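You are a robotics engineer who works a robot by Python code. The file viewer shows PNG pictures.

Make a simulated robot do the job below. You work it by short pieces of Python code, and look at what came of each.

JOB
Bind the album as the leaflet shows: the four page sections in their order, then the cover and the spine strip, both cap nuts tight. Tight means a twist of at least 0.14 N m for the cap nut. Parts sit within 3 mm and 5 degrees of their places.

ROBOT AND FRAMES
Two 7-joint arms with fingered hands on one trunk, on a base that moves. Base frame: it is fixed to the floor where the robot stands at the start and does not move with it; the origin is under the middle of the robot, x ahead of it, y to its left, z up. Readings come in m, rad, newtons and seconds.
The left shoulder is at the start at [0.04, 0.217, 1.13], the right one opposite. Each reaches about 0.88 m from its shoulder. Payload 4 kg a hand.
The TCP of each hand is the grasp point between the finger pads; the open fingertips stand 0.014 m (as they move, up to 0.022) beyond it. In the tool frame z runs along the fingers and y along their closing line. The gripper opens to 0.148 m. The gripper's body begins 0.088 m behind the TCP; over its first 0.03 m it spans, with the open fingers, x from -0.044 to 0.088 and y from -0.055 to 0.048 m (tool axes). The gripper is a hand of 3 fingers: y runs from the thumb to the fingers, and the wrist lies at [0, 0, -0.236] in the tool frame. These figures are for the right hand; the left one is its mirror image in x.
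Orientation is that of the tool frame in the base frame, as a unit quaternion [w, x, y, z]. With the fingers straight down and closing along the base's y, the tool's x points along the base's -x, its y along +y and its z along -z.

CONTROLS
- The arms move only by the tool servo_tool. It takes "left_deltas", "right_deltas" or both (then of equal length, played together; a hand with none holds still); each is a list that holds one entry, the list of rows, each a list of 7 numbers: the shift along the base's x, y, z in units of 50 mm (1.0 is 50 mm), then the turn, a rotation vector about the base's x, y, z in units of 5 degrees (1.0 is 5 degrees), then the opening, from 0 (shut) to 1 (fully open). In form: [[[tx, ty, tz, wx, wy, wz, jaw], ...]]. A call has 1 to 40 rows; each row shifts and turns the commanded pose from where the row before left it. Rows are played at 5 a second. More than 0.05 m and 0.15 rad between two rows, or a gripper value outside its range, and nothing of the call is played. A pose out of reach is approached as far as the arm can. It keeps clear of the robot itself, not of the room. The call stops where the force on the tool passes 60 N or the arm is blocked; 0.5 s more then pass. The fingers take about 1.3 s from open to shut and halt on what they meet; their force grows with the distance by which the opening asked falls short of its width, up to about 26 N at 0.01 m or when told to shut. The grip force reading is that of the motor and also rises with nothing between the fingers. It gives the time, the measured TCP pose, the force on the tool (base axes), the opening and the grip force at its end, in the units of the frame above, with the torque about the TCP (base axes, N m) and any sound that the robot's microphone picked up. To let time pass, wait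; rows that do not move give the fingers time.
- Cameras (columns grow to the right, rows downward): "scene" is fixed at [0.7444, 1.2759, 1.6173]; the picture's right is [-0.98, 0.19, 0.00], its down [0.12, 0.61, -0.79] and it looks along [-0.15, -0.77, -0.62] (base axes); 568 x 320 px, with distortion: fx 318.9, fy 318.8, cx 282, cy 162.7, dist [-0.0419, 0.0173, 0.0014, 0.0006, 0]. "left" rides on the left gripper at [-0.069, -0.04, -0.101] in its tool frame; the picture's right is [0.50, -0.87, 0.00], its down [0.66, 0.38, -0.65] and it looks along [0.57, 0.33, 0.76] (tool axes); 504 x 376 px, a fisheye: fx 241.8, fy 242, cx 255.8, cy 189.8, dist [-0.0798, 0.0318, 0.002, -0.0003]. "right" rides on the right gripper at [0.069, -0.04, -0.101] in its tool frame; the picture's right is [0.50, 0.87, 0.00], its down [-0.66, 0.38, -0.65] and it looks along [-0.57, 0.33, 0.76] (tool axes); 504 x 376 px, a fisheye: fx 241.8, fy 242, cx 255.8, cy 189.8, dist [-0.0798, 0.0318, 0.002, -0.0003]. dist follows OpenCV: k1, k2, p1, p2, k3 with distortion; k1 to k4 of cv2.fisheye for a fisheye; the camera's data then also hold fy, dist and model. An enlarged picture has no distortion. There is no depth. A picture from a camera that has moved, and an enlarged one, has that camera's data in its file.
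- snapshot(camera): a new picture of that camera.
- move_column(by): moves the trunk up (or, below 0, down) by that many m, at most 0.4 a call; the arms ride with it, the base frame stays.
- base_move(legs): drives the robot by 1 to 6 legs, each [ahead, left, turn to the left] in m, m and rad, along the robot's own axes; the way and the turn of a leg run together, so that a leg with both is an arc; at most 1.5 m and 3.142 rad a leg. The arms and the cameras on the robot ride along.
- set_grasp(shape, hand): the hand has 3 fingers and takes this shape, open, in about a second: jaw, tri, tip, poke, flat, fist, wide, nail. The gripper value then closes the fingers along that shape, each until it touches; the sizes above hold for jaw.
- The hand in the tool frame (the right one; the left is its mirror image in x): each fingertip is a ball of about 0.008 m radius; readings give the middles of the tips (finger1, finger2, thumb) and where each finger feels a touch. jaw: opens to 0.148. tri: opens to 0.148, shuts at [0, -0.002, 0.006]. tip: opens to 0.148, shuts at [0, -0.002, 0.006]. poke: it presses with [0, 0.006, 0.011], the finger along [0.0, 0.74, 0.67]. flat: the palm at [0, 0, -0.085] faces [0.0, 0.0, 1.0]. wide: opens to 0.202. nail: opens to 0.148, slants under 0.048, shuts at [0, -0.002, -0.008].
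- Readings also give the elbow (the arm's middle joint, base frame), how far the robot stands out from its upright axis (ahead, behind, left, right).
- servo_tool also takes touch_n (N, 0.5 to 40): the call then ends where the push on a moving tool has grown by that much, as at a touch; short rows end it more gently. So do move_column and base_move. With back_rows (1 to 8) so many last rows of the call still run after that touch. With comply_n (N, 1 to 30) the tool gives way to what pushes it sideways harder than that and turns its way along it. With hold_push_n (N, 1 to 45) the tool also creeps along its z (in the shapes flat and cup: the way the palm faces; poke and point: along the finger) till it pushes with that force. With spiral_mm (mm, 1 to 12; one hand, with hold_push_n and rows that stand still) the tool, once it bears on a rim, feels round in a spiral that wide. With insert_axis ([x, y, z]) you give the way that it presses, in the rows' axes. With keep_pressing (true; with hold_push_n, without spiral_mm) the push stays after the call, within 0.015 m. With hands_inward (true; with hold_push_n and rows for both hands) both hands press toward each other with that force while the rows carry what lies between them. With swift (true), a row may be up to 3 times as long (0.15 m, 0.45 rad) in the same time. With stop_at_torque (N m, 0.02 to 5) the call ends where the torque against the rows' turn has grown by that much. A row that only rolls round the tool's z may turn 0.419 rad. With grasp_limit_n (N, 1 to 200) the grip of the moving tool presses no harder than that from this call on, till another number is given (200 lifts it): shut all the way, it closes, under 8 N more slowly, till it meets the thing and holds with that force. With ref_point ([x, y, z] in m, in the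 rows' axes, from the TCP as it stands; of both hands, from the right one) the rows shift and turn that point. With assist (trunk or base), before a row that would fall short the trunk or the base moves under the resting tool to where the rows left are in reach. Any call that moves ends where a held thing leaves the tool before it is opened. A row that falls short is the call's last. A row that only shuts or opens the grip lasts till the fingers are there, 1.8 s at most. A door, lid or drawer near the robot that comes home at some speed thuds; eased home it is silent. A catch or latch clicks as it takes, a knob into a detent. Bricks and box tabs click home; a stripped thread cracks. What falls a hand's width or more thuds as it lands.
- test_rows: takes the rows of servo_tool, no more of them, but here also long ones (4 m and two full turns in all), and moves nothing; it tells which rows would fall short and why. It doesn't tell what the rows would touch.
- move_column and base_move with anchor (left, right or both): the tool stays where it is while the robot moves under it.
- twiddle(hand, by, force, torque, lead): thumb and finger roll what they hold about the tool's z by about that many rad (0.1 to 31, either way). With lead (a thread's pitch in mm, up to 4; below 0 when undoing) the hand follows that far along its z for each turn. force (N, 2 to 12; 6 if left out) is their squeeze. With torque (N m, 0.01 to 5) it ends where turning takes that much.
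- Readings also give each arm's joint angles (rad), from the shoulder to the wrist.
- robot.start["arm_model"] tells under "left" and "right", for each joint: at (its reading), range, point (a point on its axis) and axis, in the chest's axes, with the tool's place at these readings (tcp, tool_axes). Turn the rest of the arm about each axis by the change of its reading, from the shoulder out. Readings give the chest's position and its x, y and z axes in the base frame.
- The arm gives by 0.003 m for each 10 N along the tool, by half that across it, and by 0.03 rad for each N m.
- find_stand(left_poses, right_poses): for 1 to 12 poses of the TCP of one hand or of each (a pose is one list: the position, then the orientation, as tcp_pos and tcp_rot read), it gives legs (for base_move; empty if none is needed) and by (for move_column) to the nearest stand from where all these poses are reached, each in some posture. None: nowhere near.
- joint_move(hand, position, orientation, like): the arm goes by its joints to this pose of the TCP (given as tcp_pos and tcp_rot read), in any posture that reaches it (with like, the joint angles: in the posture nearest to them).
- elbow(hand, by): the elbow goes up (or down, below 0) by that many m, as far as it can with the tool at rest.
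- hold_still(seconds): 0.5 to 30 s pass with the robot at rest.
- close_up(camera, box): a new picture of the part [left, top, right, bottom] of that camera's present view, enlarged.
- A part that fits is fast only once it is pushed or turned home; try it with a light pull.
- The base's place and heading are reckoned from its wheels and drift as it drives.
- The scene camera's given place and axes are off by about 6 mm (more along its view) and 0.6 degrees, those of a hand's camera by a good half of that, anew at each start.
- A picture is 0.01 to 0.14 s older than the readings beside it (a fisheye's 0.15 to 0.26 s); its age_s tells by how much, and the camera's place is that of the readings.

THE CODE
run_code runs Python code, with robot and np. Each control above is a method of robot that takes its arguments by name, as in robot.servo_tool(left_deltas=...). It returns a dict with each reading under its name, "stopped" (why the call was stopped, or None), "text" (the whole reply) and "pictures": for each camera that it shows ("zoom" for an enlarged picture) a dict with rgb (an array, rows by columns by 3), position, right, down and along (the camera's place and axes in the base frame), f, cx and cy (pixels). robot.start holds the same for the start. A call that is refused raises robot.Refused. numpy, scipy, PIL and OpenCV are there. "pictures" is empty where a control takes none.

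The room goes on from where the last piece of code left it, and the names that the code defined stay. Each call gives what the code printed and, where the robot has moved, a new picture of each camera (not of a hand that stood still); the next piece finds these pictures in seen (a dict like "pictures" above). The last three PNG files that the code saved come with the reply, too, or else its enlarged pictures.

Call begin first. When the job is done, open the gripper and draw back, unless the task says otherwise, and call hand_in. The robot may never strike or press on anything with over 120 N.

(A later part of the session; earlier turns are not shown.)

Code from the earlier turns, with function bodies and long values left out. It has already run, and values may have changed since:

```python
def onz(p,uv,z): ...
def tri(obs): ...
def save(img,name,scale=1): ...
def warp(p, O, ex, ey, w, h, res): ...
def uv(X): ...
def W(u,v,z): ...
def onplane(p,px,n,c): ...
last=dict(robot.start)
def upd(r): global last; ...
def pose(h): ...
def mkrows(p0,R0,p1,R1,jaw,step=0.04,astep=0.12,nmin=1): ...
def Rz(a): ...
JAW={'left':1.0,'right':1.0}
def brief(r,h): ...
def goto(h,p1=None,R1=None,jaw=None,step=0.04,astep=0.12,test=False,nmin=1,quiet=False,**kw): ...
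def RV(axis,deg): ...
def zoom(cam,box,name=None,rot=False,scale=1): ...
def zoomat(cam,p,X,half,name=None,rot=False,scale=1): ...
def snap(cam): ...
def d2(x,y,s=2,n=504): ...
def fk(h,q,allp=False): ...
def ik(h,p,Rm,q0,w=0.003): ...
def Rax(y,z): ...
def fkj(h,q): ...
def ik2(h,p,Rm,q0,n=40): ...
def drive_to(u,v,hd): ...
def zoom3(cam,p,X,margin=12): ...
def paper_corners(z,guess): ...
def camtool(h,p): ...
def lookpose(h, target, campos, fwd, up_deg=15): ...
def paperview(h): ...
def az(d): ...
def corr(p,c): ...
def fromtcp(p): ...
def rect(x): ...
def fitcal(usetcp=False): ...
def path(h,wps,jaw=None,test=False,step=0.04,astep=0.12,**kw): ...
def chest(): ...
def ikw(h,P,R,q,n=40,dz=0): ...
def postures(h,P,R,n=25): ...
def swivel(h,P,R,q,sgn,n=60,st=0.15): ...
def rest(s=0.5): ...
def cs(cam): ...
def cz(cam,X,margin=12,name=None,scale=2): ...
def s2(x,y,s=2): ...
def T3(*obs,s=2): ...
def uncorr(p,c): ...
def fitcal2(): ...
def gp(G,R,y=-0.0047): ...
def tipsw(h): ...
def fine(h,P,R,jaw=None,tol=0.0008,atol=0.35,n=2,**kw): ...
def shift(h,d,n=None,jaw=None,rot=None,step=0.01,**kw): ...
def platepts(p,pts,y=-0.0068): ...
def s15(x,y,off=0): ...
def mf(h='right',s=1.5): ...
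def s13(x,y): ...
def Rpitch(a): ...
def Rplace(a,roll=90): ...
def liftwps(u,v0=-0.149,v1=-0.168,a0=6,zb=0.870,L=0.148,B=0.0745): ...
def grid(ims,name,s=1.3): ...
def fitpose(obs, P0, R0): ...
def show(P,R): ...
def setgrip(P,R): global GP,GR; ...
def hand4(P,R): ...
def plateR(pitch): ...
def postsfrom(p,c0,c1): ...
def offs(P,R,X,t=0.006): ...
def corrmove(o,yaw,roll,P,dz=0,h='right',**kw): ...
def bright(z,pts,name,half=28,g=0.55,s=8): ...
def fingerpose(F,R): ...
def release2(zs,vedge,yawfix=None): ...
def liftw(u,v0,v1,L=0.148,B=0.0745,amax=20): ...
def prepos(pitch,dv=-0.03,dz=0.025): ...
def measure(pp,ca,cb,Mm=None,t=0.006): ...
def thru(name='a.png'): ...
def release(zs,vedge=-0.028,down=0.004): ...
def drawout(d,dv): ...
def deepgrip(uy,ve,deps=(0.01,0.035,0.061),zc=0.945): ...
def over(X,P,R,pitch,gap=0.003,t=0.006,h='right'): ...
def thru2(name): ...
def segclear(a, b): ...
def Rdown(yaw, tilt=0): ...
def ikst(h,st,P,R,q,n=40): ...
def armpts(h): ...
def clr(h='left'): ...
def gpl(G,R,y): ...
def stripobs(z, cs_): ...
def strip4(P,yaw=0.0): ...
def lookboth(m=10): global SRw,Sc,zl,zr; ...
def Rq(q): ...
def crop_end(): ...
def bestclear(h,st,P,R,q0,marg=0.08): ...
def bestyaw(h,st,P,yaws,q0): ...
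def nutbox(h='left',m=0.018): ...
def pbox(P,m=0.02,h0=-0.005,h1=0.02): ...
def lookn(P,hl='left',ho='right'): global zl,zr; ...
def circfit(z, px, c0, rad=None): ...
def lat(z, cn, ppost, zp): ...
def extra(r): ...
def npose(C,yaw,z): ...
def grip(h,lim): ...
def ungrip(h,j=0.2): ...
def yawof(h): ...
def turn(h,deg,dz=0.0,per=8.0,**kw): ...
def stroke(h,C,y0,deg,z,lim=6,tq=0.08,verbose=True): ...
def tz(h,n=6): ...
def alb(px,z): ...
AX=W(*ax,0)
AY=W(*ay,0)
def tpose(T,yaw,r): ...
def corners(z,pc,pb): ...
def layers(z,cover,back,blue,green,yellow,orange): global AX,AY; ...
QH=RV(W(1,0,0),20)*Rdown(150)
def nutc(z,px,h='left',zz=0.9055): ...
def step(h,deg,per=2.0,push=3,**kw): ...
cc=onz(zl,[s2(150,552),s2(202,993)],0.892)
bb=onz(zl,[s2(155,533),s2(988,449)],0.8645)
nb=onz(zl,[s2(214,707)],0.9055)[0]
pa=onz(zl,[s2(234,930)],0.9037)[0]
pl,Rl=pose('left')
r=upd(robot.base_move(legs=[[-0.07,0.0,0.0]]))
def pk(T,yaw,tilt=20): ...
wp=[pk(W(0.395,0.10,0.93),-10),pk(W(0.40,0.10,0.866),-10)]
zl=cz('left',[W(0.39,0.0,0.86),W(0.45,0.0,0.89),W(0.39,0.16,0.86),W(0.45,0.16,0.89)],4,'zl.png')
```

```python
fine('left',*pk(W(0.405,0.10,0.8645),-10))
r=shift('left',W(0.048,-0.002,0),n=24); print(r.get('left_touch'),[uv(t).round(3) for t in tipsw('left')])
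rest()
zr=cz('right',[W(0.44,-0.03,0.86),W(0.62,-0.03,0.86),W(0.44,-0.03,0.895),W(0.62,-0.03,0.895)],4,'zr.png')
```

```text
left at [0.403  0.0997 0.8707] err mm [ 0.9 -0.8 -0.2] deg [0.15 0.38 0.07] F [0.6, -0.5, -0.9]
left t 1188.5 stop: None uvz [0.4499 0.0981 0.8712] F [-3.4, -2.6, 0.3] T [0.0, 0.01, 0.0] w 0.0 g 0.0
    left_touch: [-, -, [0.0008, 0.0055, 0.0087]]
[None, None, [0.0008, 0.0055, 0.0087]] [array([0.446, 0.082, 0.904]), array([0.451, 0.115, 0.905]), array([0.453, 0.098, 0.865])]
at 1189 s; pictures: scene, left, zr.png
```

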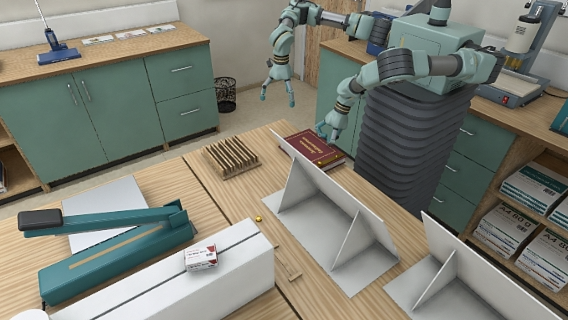

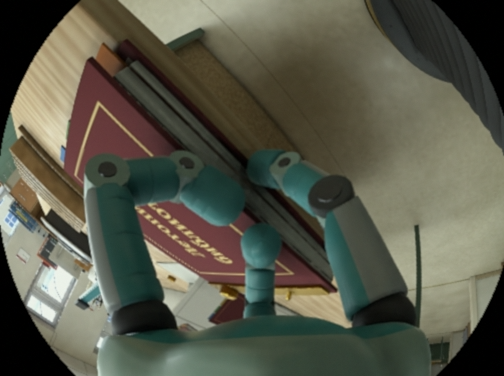

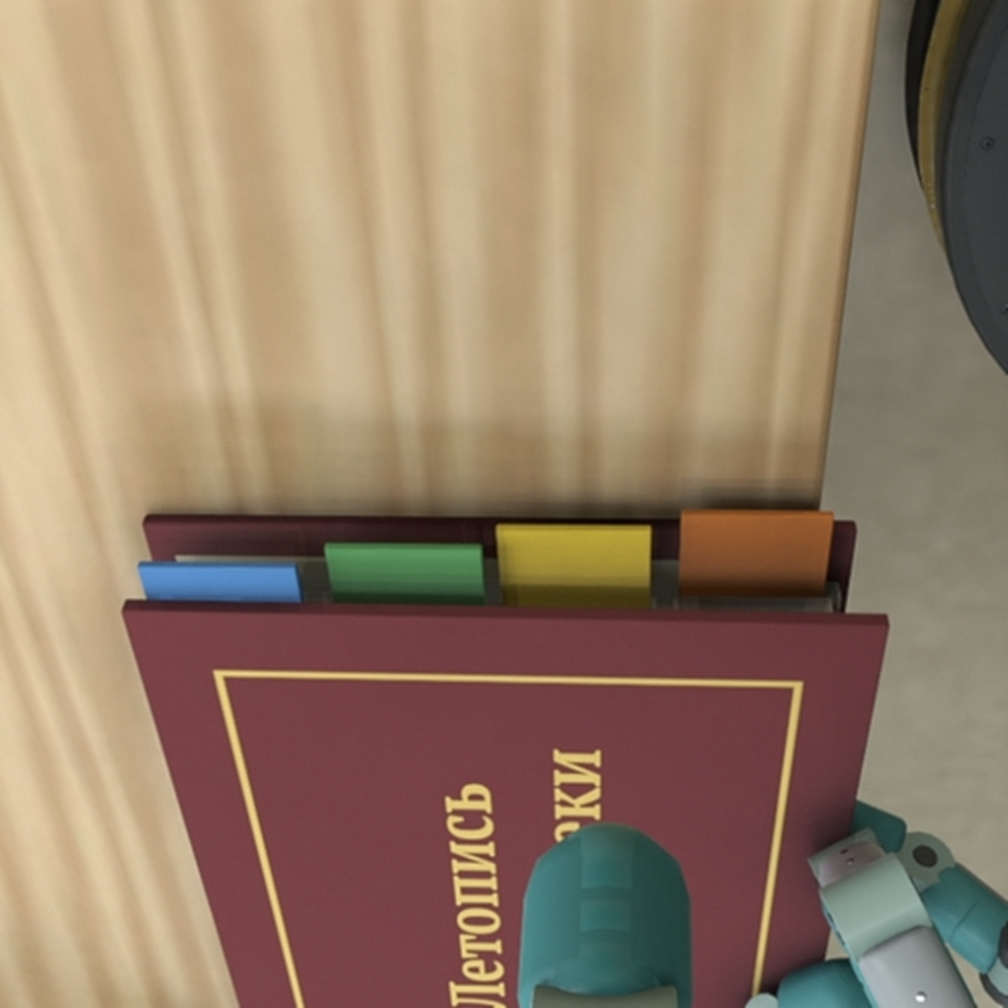

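```python
cv,bk=layers(zr,[(122,611),(889,626)],[(143,522),(857,529)],[(138,567),(299,569)],[(325,548),(482,549)],[(496,528),(652,529)],[(681,513),(834,515)])
print('centre',uv(cv.mean(0)+0.1145*AY),'table edge',uv(onz(zr,[s2(822,500),s2(878,20)],0.8614)))
print('spine corners',uv(cv[0]+0.229*AY),uv(cv[1]+0.229*AY))
```

```text
cover [[0.6084, -0.0135, 0.892], [0.4543, -0.0106, 0.892]] len 0.1541 yaw -1.11 back len 0.1535 yaw -0.32
cover off -3.3 0.7
blue off -1.4 -7.4 w 32.1
green off -0.5 -8.2 w 31.8
yellow off 2.2 -9.2 w 32.0
orange off 1.1 -9.0 w 31.9
centre [0.5336 0.1024 0.892 ] table edge [[ 0.4656 -0.0179  0.8614]
 [ 0.4657 -0.1224  0.8614]]
spine corners [0.6128 0.2154 0.892 ] [0.4588 0.2184 0.892 ]
at 1189 s; pictures: none, as the robot has not moved
```

```python
shift('left',W(-0.012,0,0),n=2)
wp=[pk(W(0.43,0.11,0.96),-10),pk(W(0.48,0.22,0.96),-50),pk(W(0.535,0.245,0.93),-85),pk(W(0.535,0.24,0.877),-85)]
path('left',wp+[pk(W(0.535,0.17,0.869),-85)],test=True)
path('left',wp,step=0.025); clr('left')
r=shift('left',[0,0,-0.012],n=12,touch_n=2); print([uv(t).round(4) for t in tipsw('left')],mf('left'))
```

```text
left t 1190.0 stop: None uvz [0.4412 0.0987 0.87  ] F [0.2, -1.0, 0.3] T [-0.01, -0.01, -0.02] w 0.0 g 0.0
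9 left hand would fall short: row 6, 7, 8, 9 (row 6: joint 7 at its end (1 is at the shoulder); short by 0.009 m and 0.087 rad; another posture of the arm reaches the last pose; with assist the robot looks for a place from which the rows are in reach)
left fingertips at the last pose, as now bent (base frame): [[0.406, 0.364, 0.91], [0.434, 0.38, 0.909], [0.423, 0.367, 0.871]]
left t 1193.5 stop: None uvz [0.5088 0.2404 0.9507] F [0.1, 0.2, 1.1] T [0.01, 0.01, -0.03] w 0.0 g 0.1
   q [2.093, 0.229, -2.531, 1.97, -1.515, 0.368, -2.991] elbow [0.4003 0.484  1.3852]
   off by [-0.026  -0.0026  0.0673] 14.9 deg
elbow [0.402 0.482 1.385] wrist [0.475 0.316 1.172] clear fore 0.297 hand 0.159 upper 0.467
left t 1196.5 stop: None uvz [0.5095 0.2394 0.939 ] F [-0.7, 0.6, -0.3] T [0.0, 0.0, 0.0] w 0.0 g 0.0
[array([0.4931, 0.2354, 0.9715]), array([0.5239, 0.2472, 0.9727]), array([0.5105, 0.2375, 0.9335])] [ 0.1366  0.0392 -0.01  ]
at 1198 s; pictures: scene, left
```

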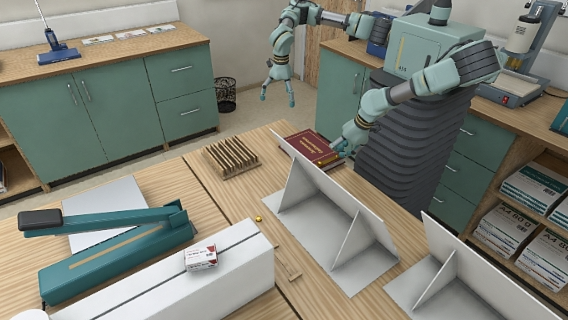

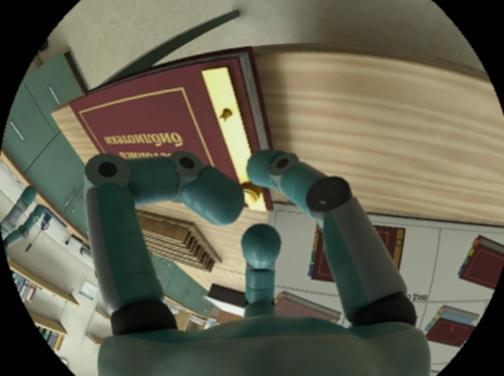

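```python
def okpath(h,wps,jaw=None):
    p,R=pose(h); rows=[]
    for P,Q in wps: rows+=mkrows(p,R,P,Q,JAW[h] if jaw is None else jaw,0.06,0.2); p,R=np.array(P),Q
    t=robot.test_rows(**{h+'_deltas':[rows[:40]]})['text']; ok='every row is in reach' in t
    if not ok: print(t)
    return ok
for yw in (-60,-50,-40):
    wp=[pk(W(0.53,0.245,0.93),yw),pk(W(0.535,0.24,0.879),yw)]
    if okpath('left',wp+[pk(W(0.535,0.17,0.869),yw)]): break
else: raise SystemExit
print(yw); path('left',wp,step=0.02); clr('left')
r=shift('left',[0,0,-0.014],n=14,touch_n=2.5); print([uv(t).round(4) for t in tipsw('left')],mf('left'))
```

```text
-60
left t 1199.6 stop: None uvz [0.5331 0.2423 0.8864] F [1.0, 0.3, 0.6] T [0.02, 0.0, 0.0] w 0.0 g 0.0
   q [1.834, 0.311, -2.37, 1.848, -1.885, 0.581, -2.744] elbow [0.4217 0.512  1.2979]
elbow [0.426 0.507 1.297] wrist [0.492 0.312 1.108] clear fore 0.251 hand 0.112 upper 0.402
left t 1202.7 stop: None uvz [0.5331 0.2414 0.8735] F [-1.0, -0.4, 2.5] T [-0.09, 0.0, -0.01] w 0.0 g 0.0
    left_touch: [[-0.0354, 0.0197, -0.0171], -, -]
[array([0.5182, 0.2349, 0.9063]), array([0.5465, 0.2519, 0.9069]), array([0.5343, 0.2398, 0.868 ])] [-0.0874  0.3534  2.02  ]
at 1204 s; pictures: scene, left
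```

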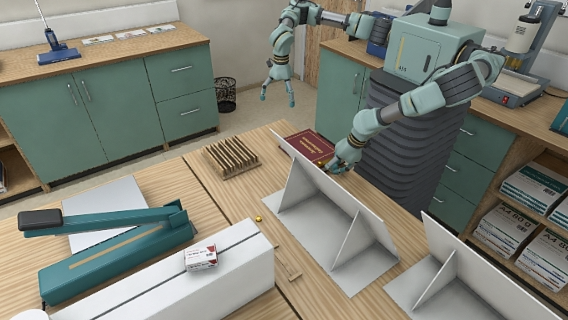

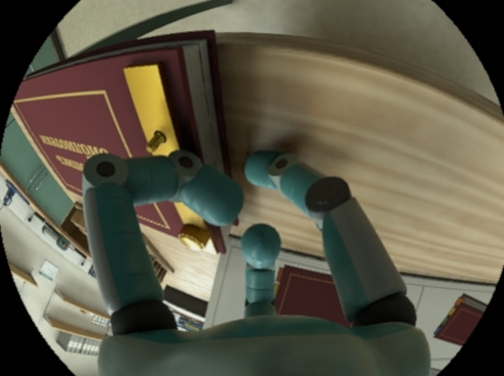

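```python
shift('left',[0,0,0.0225],n=4)
print([uv(t).round(4) for t in tipsw('left')])
r=shift('left',W(0.001,-0.038,0),n=19); print(r.get('left_touch'))
r=shift('left',W(0.0,-0.030,0),n=15); print(r.get('left_touch'),[uv(t).round(4) for t in tipsw('left')])
shift('left',W(0,0.01,0),n=2); shift('left',[0,0,0.06],n=3); rest()
zr=cz('right',[W(0.44,-0.08,0.86),W(0.62,-0.08,0.86),W(0.44,-0.08,0.895),W(0.62,-0.08,0.895)],4,'zr.png')
```

```text
left t 1205.5 stop: None uvz [0.5338 0.243  0.8942] F [0.6, 0.0, -0.6] T [-0.05, 0.0, 0.01] w 0.0 g 0.1
[array([0.5189, 0.2354, 0.9278]), array([0.5472, 0.2534, 0.9276]), array([0.5349, 0.2403, 0.8882])]
left t 1209.7 stop: None uvz [0.5332 0.2059 0.8935] F [-1.3, 2.6, -1.4] T [0.01, 0.01, -0.02] w 0.0 g 0.1
    left_touch: [-, -, [-0.0028, 0.0043, 0.0068]]
[None, None, [-0.0028, 0.0043, 0.0068]]
left t 1213.1 stop: None uvz [0.5352 0.1786 0.8932] F [-1.4, 3.2, -0.8] T [-0.03, -0.01, 0.02] w 0.0 g 0.1
    left_touch: [-, -, [-0.0026, 0.0052, 0.0068]]
[None, None, [-0.0026, 0.0052, 0.0068]] [array([0.5202, 0.1709, 0.9268]), array([0.5484, 0.1889, 0.9267]), array([0.5363, 0.1759, 0.8872])]
left t 1214.1 stop: None uvz [0.5341 0.1846 0.894 ] F [-0.1, 0.6, 0.7] T [-0.01, -0.02, 0.01] w 0.0 g 0.0
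left t 1215.8 stop: None uvz [0.5333 0.1847 0.9547] F [-0.8, -0.3, 0.0] T [0.02, 0.0, 0.01] w 0.0 g 0.0
at 1216 s; pictures: scene, left, zr.png
```

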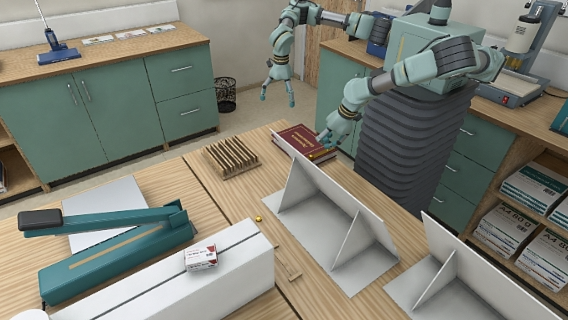

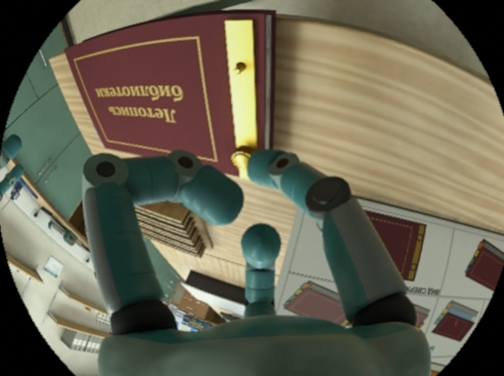

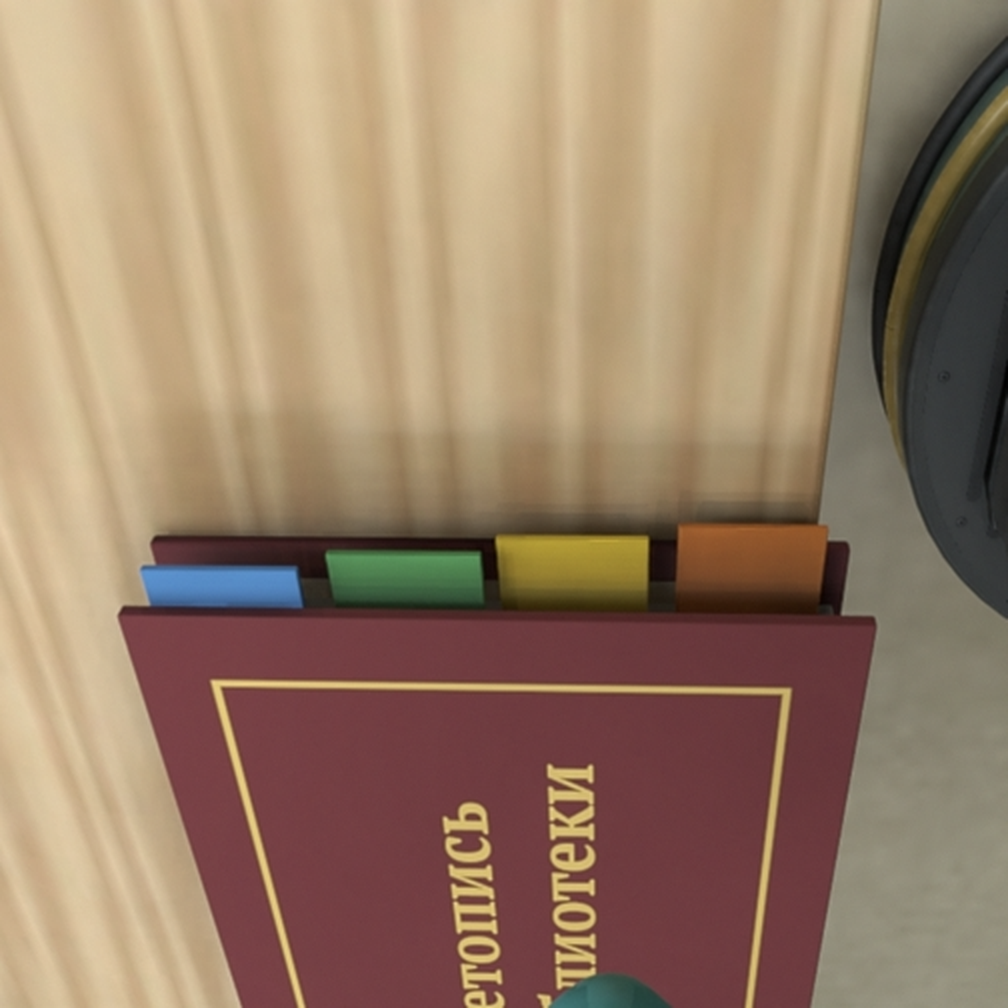

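```python
cv,bk=layers(zr,[(118,615),(876,627)],[(151,542),(850,549)],[(141,570),(299,571)],[(326,553),(482,554)],[(496,537),(649,538)],[(678,526),(828,528)])
cen=cv.mean(0)+0.1145*AY; print('centre',uv(cen))
ne=uv(bk[1]+0.1145*AY); vv=ne[1]
wp=[pk(W(0.45,vv+0.03,0.96),-30),pk(W(0.425,vv,0.93),-5),pk(W(0.435,vv,0.871),-5)]
assert okpath('left',wp+[pk(W(0.50,vv,0.869),-5)])
path('left',wp,step=0.025); fine('left',*pk(W(0.44,vv,0.8692),-5)); print([uv(t).round(4) for t in tipsw('left')])
r=shift('left',W(0.030,0,0),n=15); print(r.get('left_touch'),[uv(t).round(4) for t in tipsw('left')])
rest(); zr=cz('right',[W(0.46,-0.08,0.86),W(0.65,-0.08,0.86),W(0.46,-0.08,0.895),W(0.65,-0.08,0.895)],4,'zr.png')
```

```text
cover [[0.6107, -0.0625, 0.892], [0.4568, -0.0605, 0.892]] len 0.154 yaw -0.77 back len 0.1535 yaw -0.35
cover off -1.6 -0.1
blue off -1.3 -8.3 w 31.8
green off -0.6 -9.0 w 32.0
yellow off 2.1 -9.6 w 31.9
orange off 1.1 -9.1 w 31.8
centre [0.5353 0.053  0.892 ]
left t 1220.0 stop: None uvz [0.4339 0.0538 0.8762] F [0.0, 0.4, -0.2] T [0.0, -0.01, 0.03] w 0.0 g 0.0
   q [1.688, -0.3, -2.114, 1.742, -2.293, 1.34, -1.428] elbow [0.418  0.2882 1.2561]
left at [0.4357 0.0543 0.8759] err mm [-1.3  0.5  0.3] deg [ 0.24 -0.02  0.  ] F [0.5, -0.2, 0.3]
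[array([0.4334, 0.0376, 0.9095]), array([0.4349, 0.0711, 0.9094]), array([0.438 , 0.0537, 0.8706])]
left t 1226.2 stop: None uvz [0.4647 0.0529 0.875 ] F [-3.3, -1.6, 1.6] T [-0.02, 0.04, 0.0] w 0.0 g 0.1
    left_touch: [-, -, [0.0022, 0.002, 0.014]]
[None, None, [0.0022, 0.002, 0.014]] [array([0.4628, 0.0364, 0.9087]), array([0.4642, 0.0699, 0.9084]), array([0.467 , 0.0523, 0.8697])]
at 1227 s; pictures: scene, left, zr.png
```

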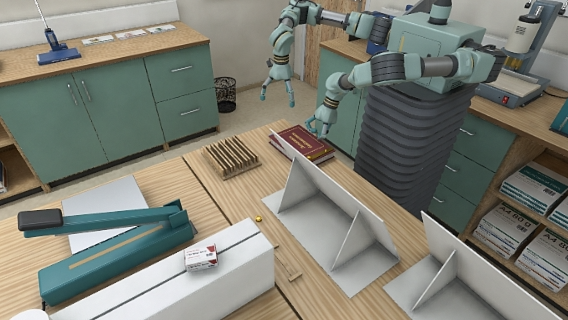

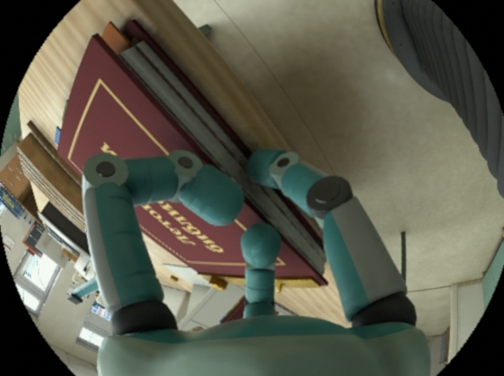

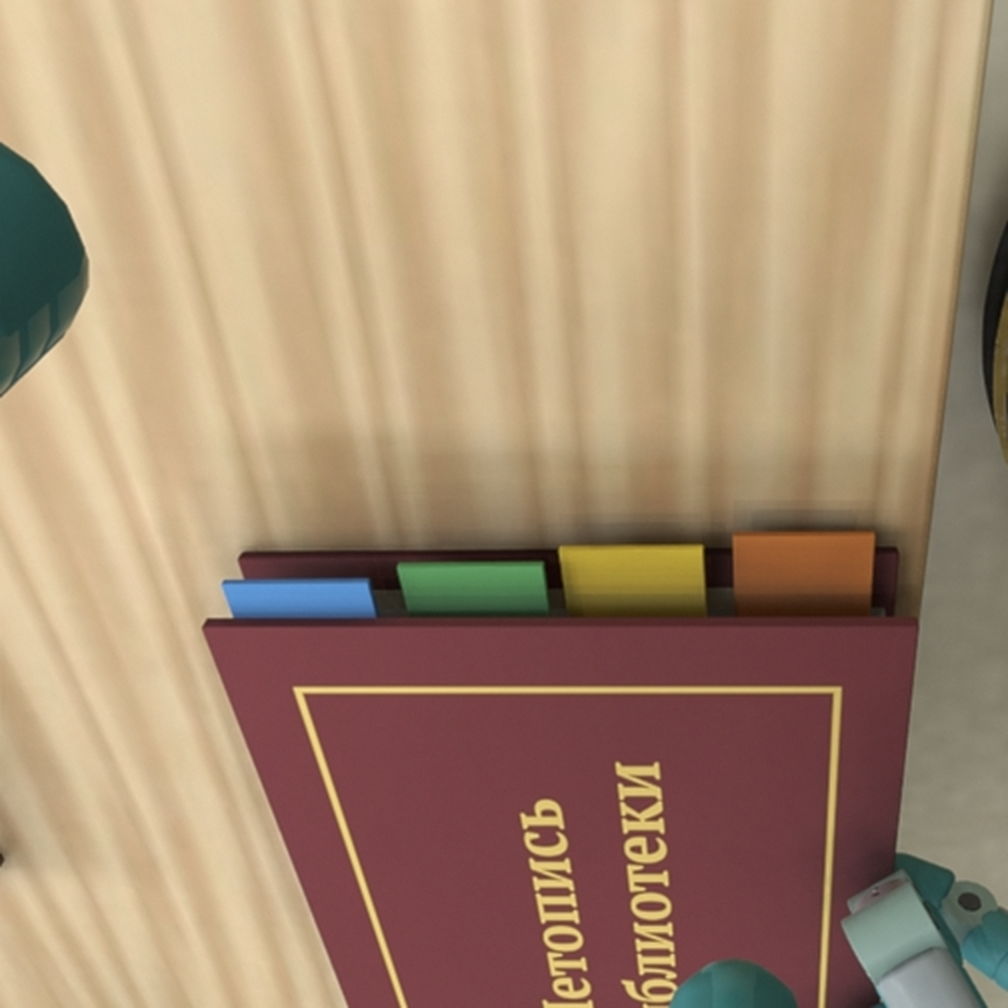

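```python
r=shift('left',W(0.032,0,0),n=16); print(r.get('left_touch'),[uv(t).round(4) for t in tipsw('left')])
shift('left',W(-0.015,0,0.002),n=2); shift('left',W(-0.01,0,0.09),n=4)
goto('left',W(0.44,0.2,1.0),Rdown(40)); goto('left',W(0.46,0.25,1.0),Rdown(100))
goto('right',W(0.52,-0.10,0.99),Rdown(150))
r=upd(robot.base_move(legs=[[0.07,0.0,0.0]])); print(r['stopped'],uv(np.array(r['chest position'])))
r=upd(robot.set_grasp(shape='tip',hand='left')); JAW['left']=1.0
rest(); zr=cz('right',[W(0.49,-0.07,0.86),W(0.67,-0.07,0.86),W(0.49,-0.07,0.895),W(0.67,-0.07,0.895)],4,'zr.png')
```

```text
left t 1230.3 stop: None uvz [0.4947 0.054  0.8746] F [-4.0, -2.5, 0.4] T [-0.04, 0.04, 0.02] w 0.0 g 0.1
    left_touch: [-, -, [0.0035, 0.0023, 0.0144]]
[None, None, [0.0035, 0.0023, 0.0144]] [array([0.4926, 0.0375, 0.9083]), array([0.4941, 0.071 , 0.908 ]), array([0.497 , 0.0534, 0.8693])]
left t 1231.2 stop: None uvz [0.4824 0.0552 0.8771] F [-0.4, 0.1, 0.2] T [-0.04, 0.0, -0.01] w 0.0 g 0.1
left t 1232.6 stop: None uvz [0.471  0.0546 0.9662] F [0.7, 0.6, 0.0] T [-0.01, -0.01, -0.02] w 0.0 g 0.1
left t 1234.8 stop: None uvz [0.4421 0.2005 1.0018] F [0.3, -0.4, -0.8] T [-0.01, 0.03, 0.04] w 0.0 g 0.0
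left t 1237.2 stop: None uvz [0.4594 0.2488 0.9995] F [-0.3, 0.7, 0.4] T [-0.04, -0.02, 0.03] w 0.0 g 0.0
right t 1238.1 stop: None uvz [ 0.5191 -0.0998  0.9916] F [0.0, 0.3, 0.2] T [0.0, -0.03, -0.01] w 0.1334 g 0.1
None [0.1113 0.1987 1.2266]
at 1241 s; pictures: scene, right, left, zr.png
```

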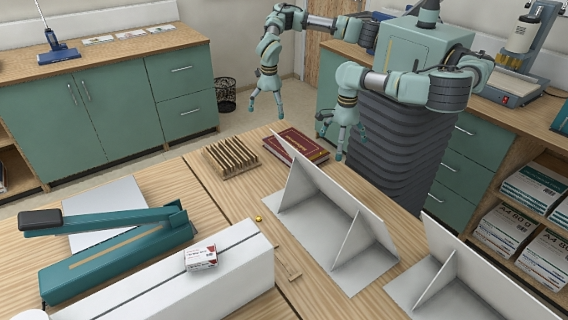

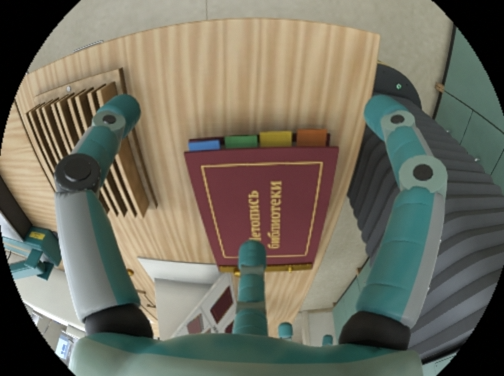

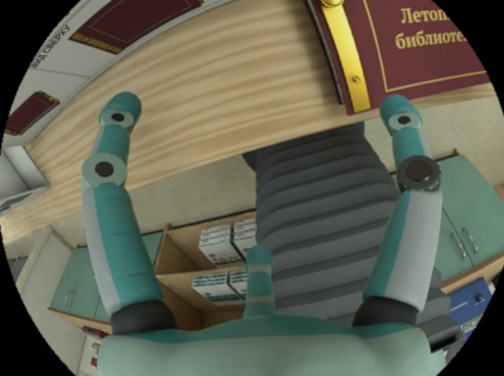

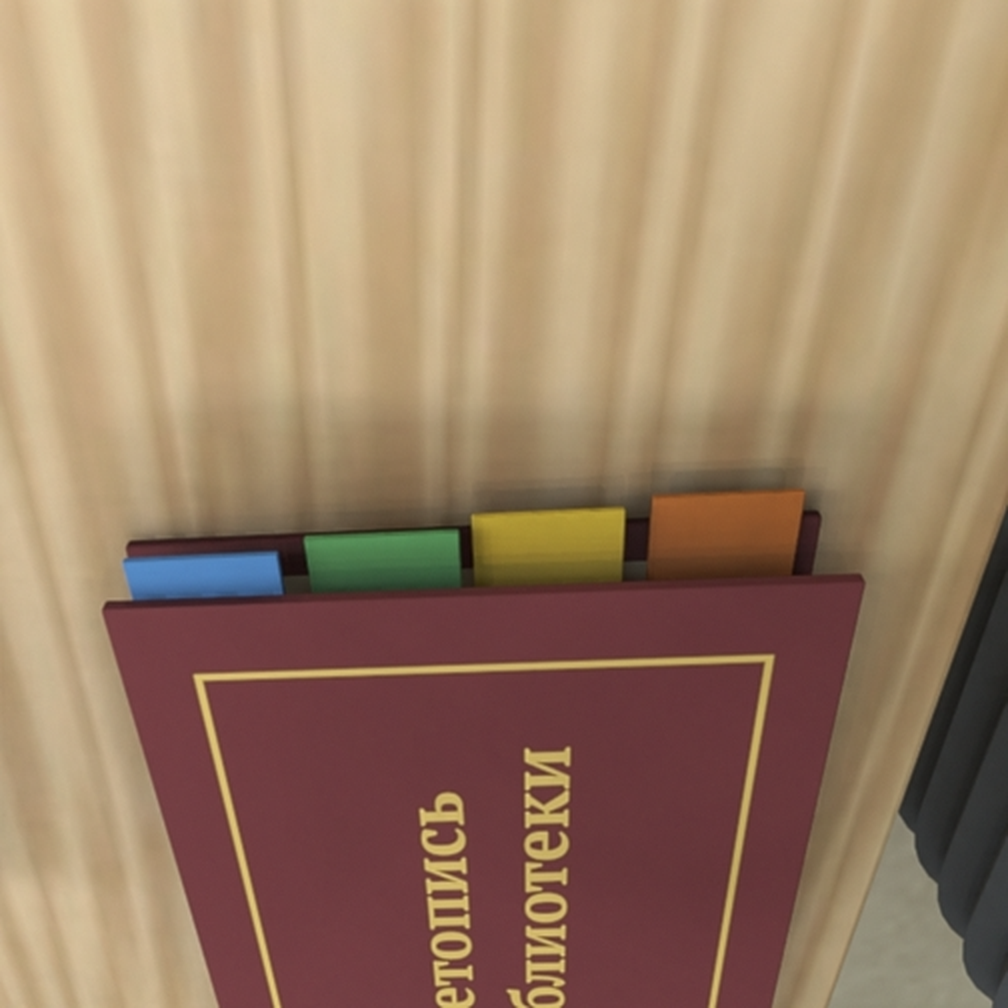

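```python
cv,bk=layers(zr,[(103,612),(864,584)],[(126,548),(821,517)],[(124,562),(278,555)],[(304,538),(459,532)],[(471,517),(625,510)],[(652,498),(804,493)])
cen=cv.mean(0)+0.1145*AY; print('centre',uv(cen))
CB=cen+0.0985*AY+0.04*AX; CB[2]=0; PB=CB+[0,0,0.897]; print(uv(CB))
PH=cv.mean(0)+0.04*AY; PH[2]=0.909
path('right',[(PH+[0,0,0.06],QH),(PH+[0,0,0.012],QH)],jaw=0.2,step=0.02)
r=shift('right',[0,0,-0.018],n=12,touch_n=7); shift('right',[0,0,-0.0028],n=3); print(mf('right'))
path('left',[(W(0.56,0.19,1.0),Rdown(105)),npose(CB,105,0.945)],jaw=0.25,step=0.03); rest(); lookn(PB)
```

```text
cover [[0.6615, -0.052, 0.892], [0.5072, -0.0593, 0.892]] len 0.1546 yaw 2.7 back len 0.1542 yaw 3.07
cover off -1.8 -0.1
blue off -1.2 -9.0 w 31.5
green off -0.6 -9.5 w 31.9
yellow off 1.9 -9.7 w 32.0
orange off 0.6 -9.1 w 31.9
centre [0.579  0.0587 0.892 ]
[0.6143 0.159  0.    ]
right t 1243.6 stop: None uvz [ 0.5819 -0.0166  0.9211] F [0.0, -0.1, -0.5] T [0.01, 0.0, 0.01] w 0.0322 g 1.3
   q [1.477, 0.946, -1.703, 1.845, -1.824, 1.311, 1.005] elbow [ 0.3865 -0.2932  1.2006]
right t 1246.5 stop: stopped in row 12 (right hand): the force on the tool changed by as much as was asked; the commanded pose now lies on the row's line, as far along as the tool got uvz [ 0.5817 -0.0145  0.9119] F [-0.3, -0.4, 3.1] T [-0.01, 0.01, 0.0] w 0.0292 g 0.1
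    right_touch: [[0.0209, 0.0062, 0.0143], -, [0.0045, -0.0227, 0.0156]]
right t 1247.8 stop: None uvz [ 0.5813 -0.0145  0.9117] F [0.4, 0.4, 7.6] T [-0.05, -0.14, 0.04] w 0.0287 g 0.2
    right_touch: [[0.0216, 0.0071, 0.0152], -, [0.0047, -0.0238, 0.0149]]
[0.0855 0.0721 7.35  ]
left t 1251.1 stop: None uvz [0.6149 0.1602 0.9462] F [-0.3, 0.5, 0.2] T [-0.01, -0.01, 0.04] w 0.044 g 4.4
   q [1.651, 0.065, -1.841, 1.407, -1.916, 1.576, -0.464] elbow [0.5125 0.4142 1.247 ]
at 1252 s; pictures: scene, right, left, zr.png, zl.png
```

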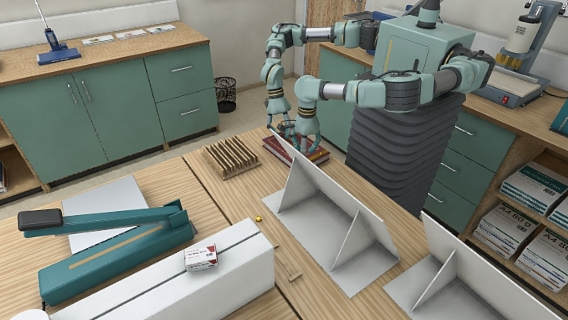

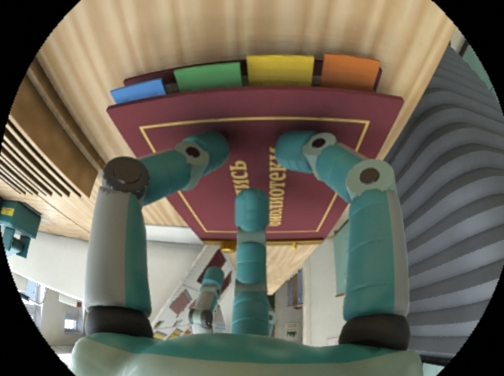

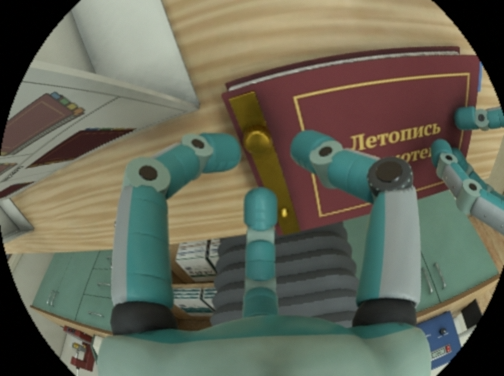

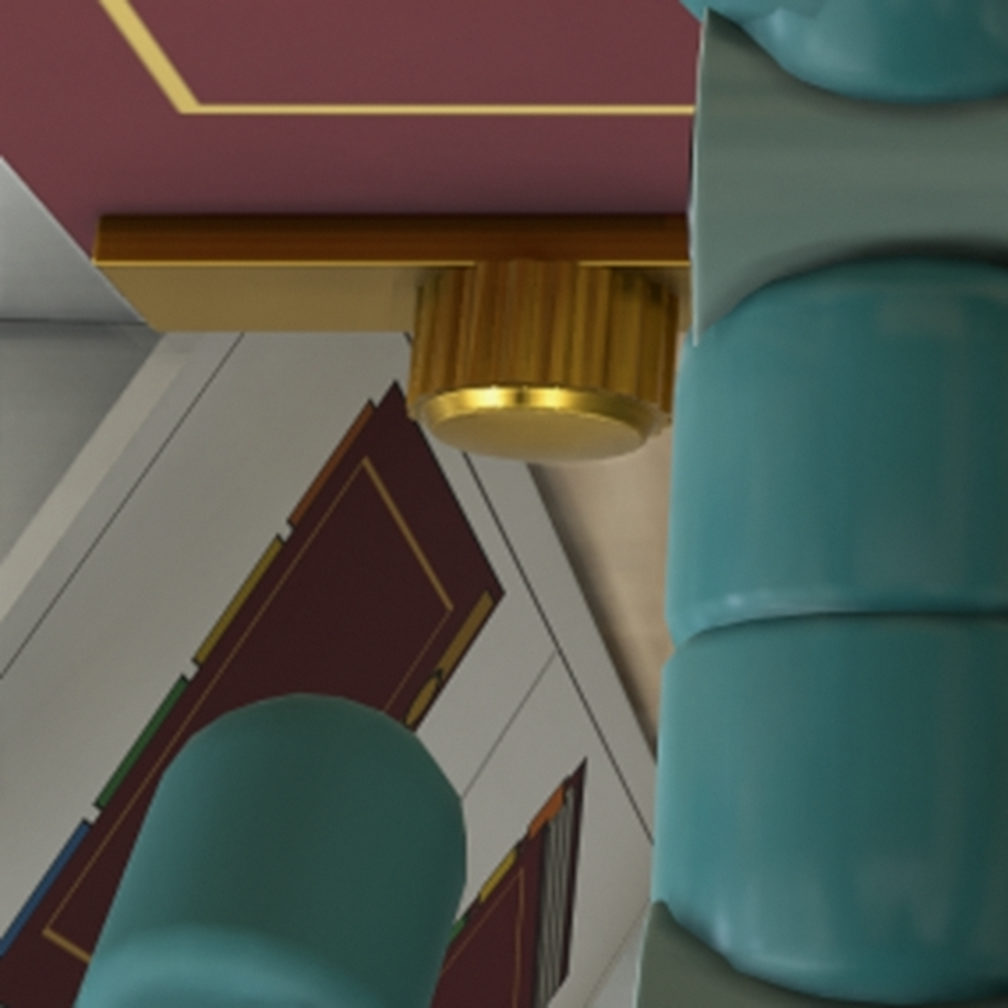

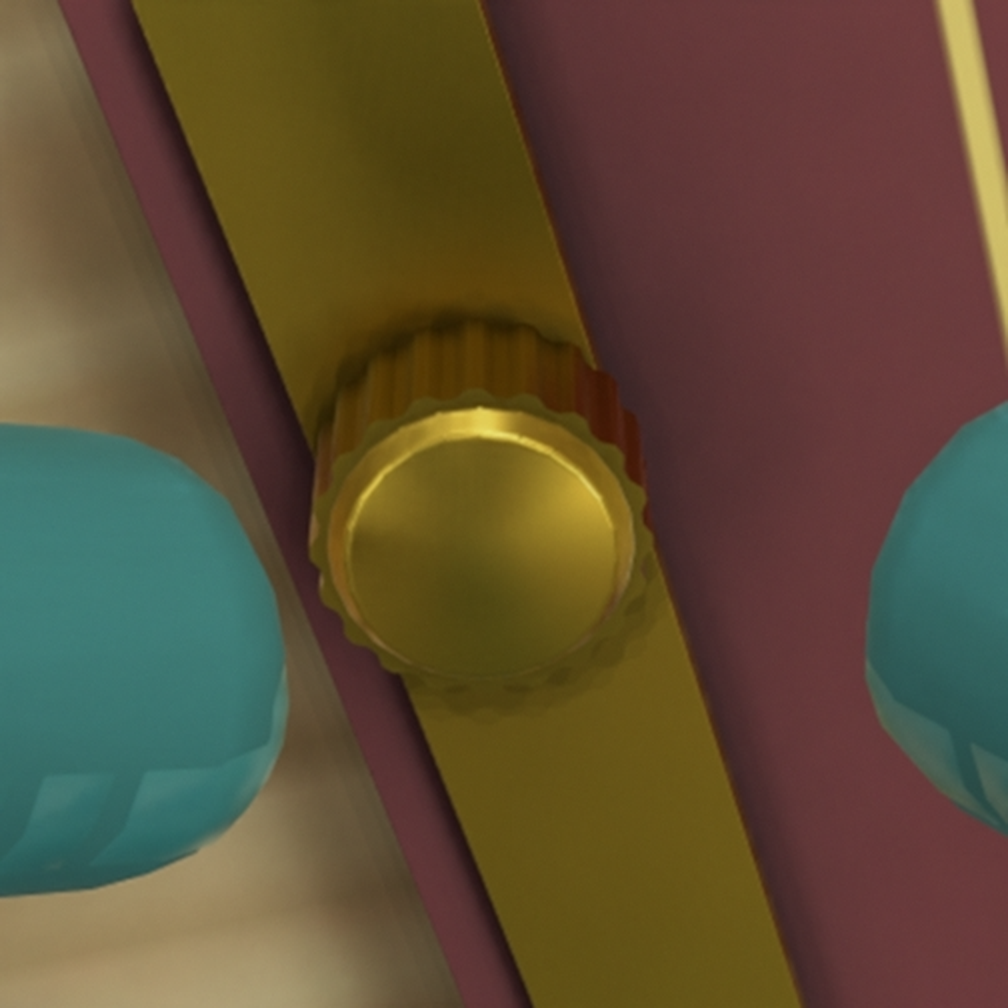

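```python
CB=nutc(zl,(482,556)); PB=CB+[0,0,0.897]
def tpos(C,yaw,z,off=0.0008): return np.r_[C[:2],z]+off*az(yaw),Rdown(yaw)
goto('left',*tpos(CB,105,0.926),step=0.01); fine('left',*tpos(CB,105,0.914),jaw=0.19)
r=upd(robot.servo_tool(left_deltas=[[[0,0,0,0,0,0,0.19]]*14],hold_push_n=3)); brief(r,'left'); print(r['left_fingertips'],r.get('left_touch'))
def squeeze(h,j,lim=200):
    r=upd(robot.servo_tool(**{h+'_deltas':[[[0,0,0,0,0,0,j]]*4]},grasp_limit_n=lim)); JAW[h]=j
    print('J',j,'w',r[h+'_width'],'g',r[h+'_finger_force'],'z',round(float(pose(h)[0][2]),4),'F',uv(r[h+'_mean force']).round(1),'Tz',r[h+'_wrist_torque'][2],'\n   tips',r[h+'_fingertips'],'\n   touch',r.get(h+'_touch') if h+'_touch' in r['text'] else None); return r
squeeze('left',0.125); squeeze('left',0.10)
lookn(PB)
```

```text
nut centre [0.6123 0.162  0.    ]
left t 1253.0 stop: None uvz [0.6127 0.1622 0.9248] F [0.1, 0.2, 0.5] T [-0.01, -0.01, 0.0] w 0.0364 g 0.0
left at [0.6127 0.1642 0.9139] err mm [ 0.6  1.4 -0.1] deg [-0.33  0.25 -0.02] F [0.2, 0.4, 0.1]
left t 1261.0 stop: None uvz [0.6145 0.1629 0.9115] F [-0.6, 0.6, 0.8] T [0.02, -0.01, -0.02] w 0.0285 g 0.0
[[-0.019, 0.0104, 0.0056], [0.0202, 0.0113, 0.006], [-0.0001, -0.0218, 0.006]] [[-0.0176, 0.0098, 0.0156], None, None]
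J 0.125 w 0.0181 g 0.1 z 0.9099 F [-0.2  0.1  5. ] Tz 0.02 
   tips [[-0.0151, 0.0075, 0.007], [0.0158, 0.0081, 0.0061], [-0.0004, -0.0169, 0.0055]] 
   touch None
J 0.1 w 0.0147 g 0.0 z 0.9105 F [-0.3 -0.5  3.5] Tz -0.01 
   tips [[-0.0122, 0.0064, 0.0049], [0.0135, 0.0059, 0.0059], [0.0, -0.0149, 0.0051]] 
   touch None
at 1265 s; pictures: scene, left, zr.png, zl.png
```

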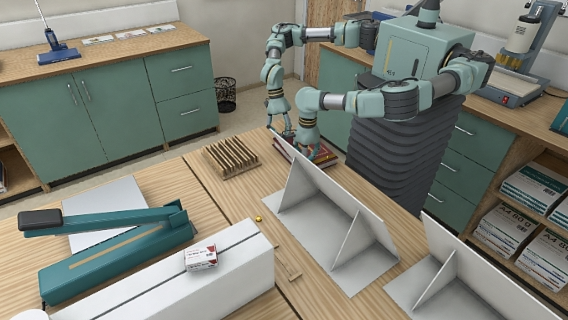

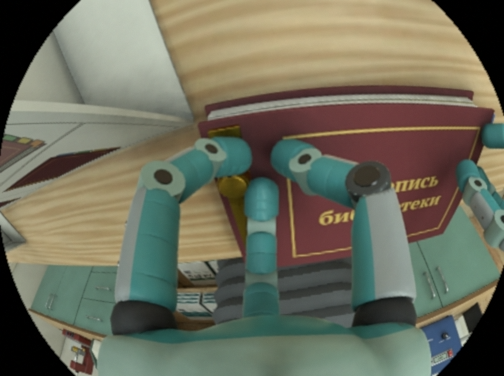

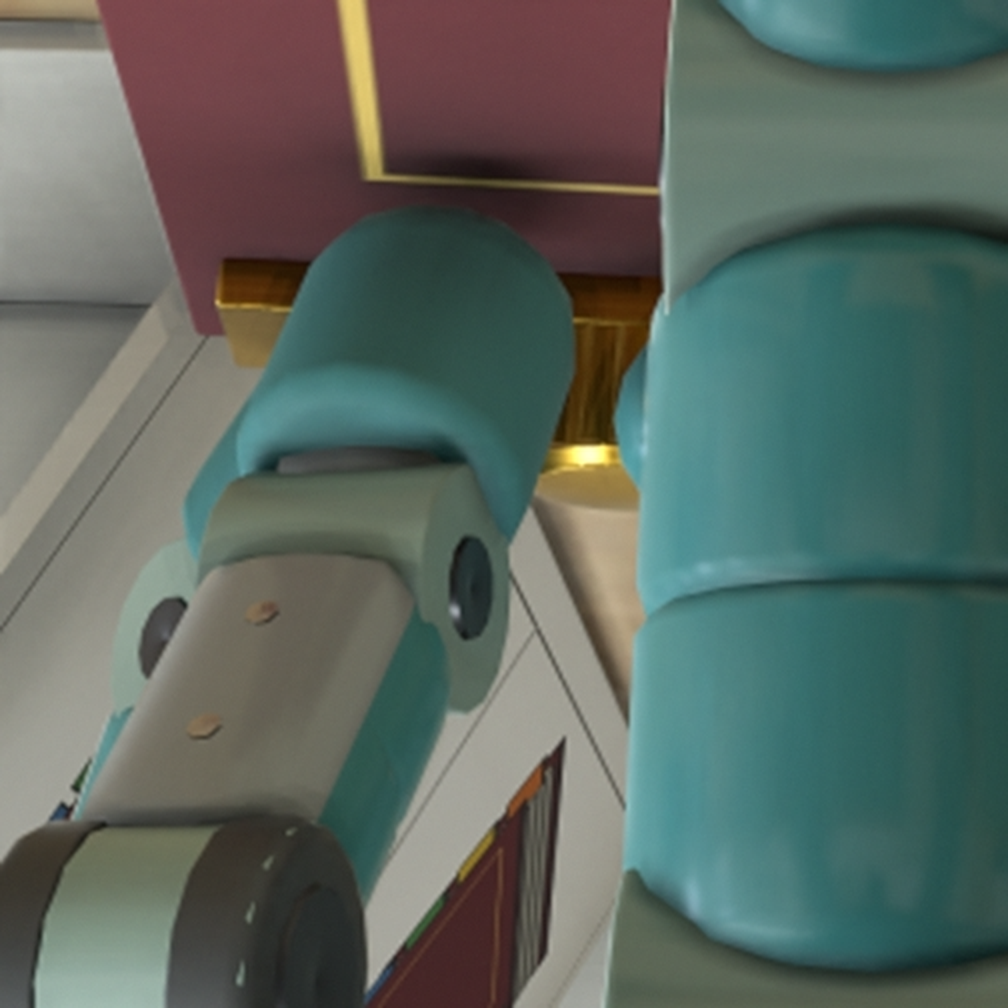

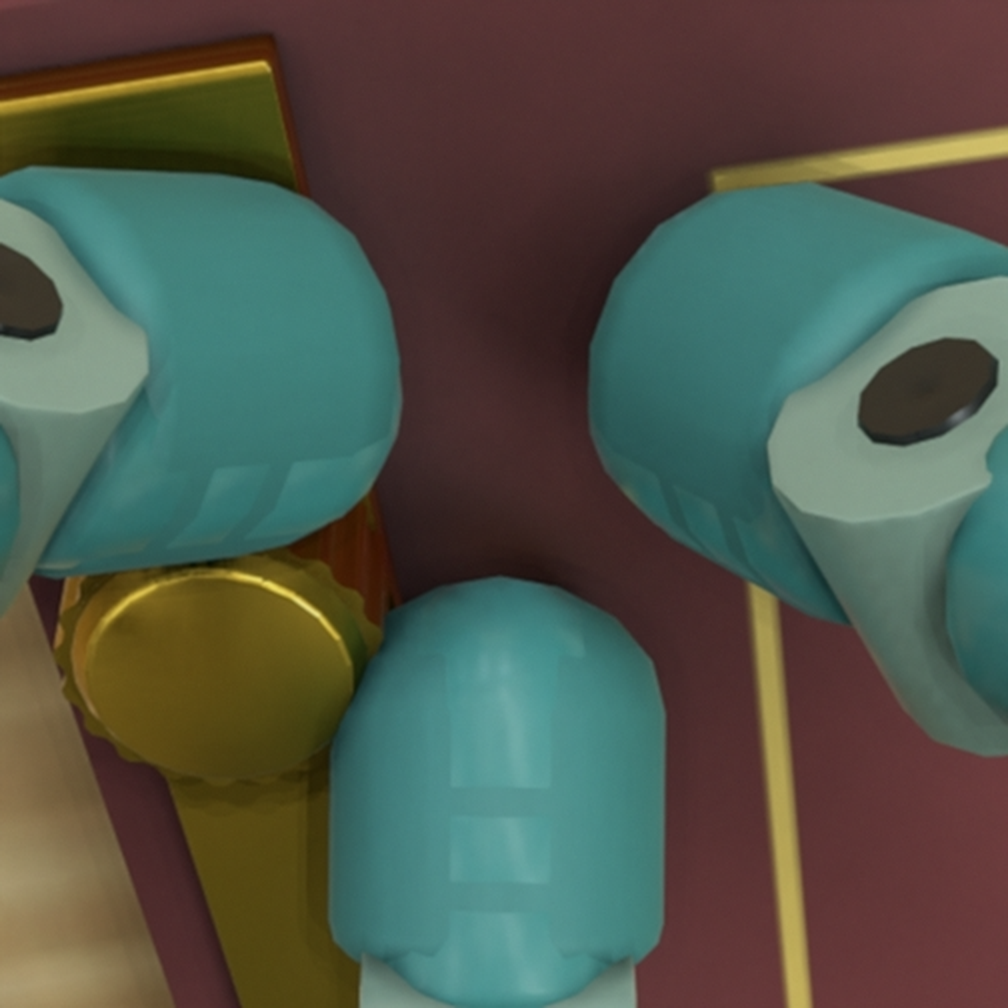

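```python
print(rest()['right_force'])
r=shift('left',[0,0,0.012],n=3); print(extra(r))
r=shift('left',[0,0,0.03],n=2,jaw=0.3)
goto('left',W(0.56,0.18,0.98),Rdown(110),jaw=0.6); rest()
zl=cz('left',[W(0.48,0.06,0.89),W(0.66,0.06,0.89),W(0.48,0.21,0.89),W(0.66,0.21,0.89)],0,'zl.png')
zr=cz('right',[W(0.49,-0.05,0.86),W(0.66,-0.05,0.86),W(0.49,-0.03,0.895),W(0.66,-0.03,0.895)],0,'zr.png')
```

```text
[2.9, -3.7, 15.3]
left t 1266.5 stop: None uvz [0.6143 0.1638 0.9206] F [-0.6, 0.3, 0.5] T [-0.01, -0.01, -0.04] w 0.015 g 0.1
    right_touch: [[0.0198, 0.0075, 0.0142], -, [0.006, -0.0241, 0.0144]]
["left joints allow a turn about the tool's z of: [2.443, -3.84]"]
left t 1267.8 stop: None uvz [0.614  0.1631 0.95  ] F [-0.3, 0.8, 0.2] T [-0.04, 0.01, -0.04] w 0.0434 g 0.0
left t 1269.0 stop: None uvz [0.5602 0.1797 0.9814] F [0.6, 0.6, 0.2] T [0.0, -0.01, 0.01] w 0.0883 g 0.1
at 1270 s; pictures: scene, left, zl.png, zr.png
```

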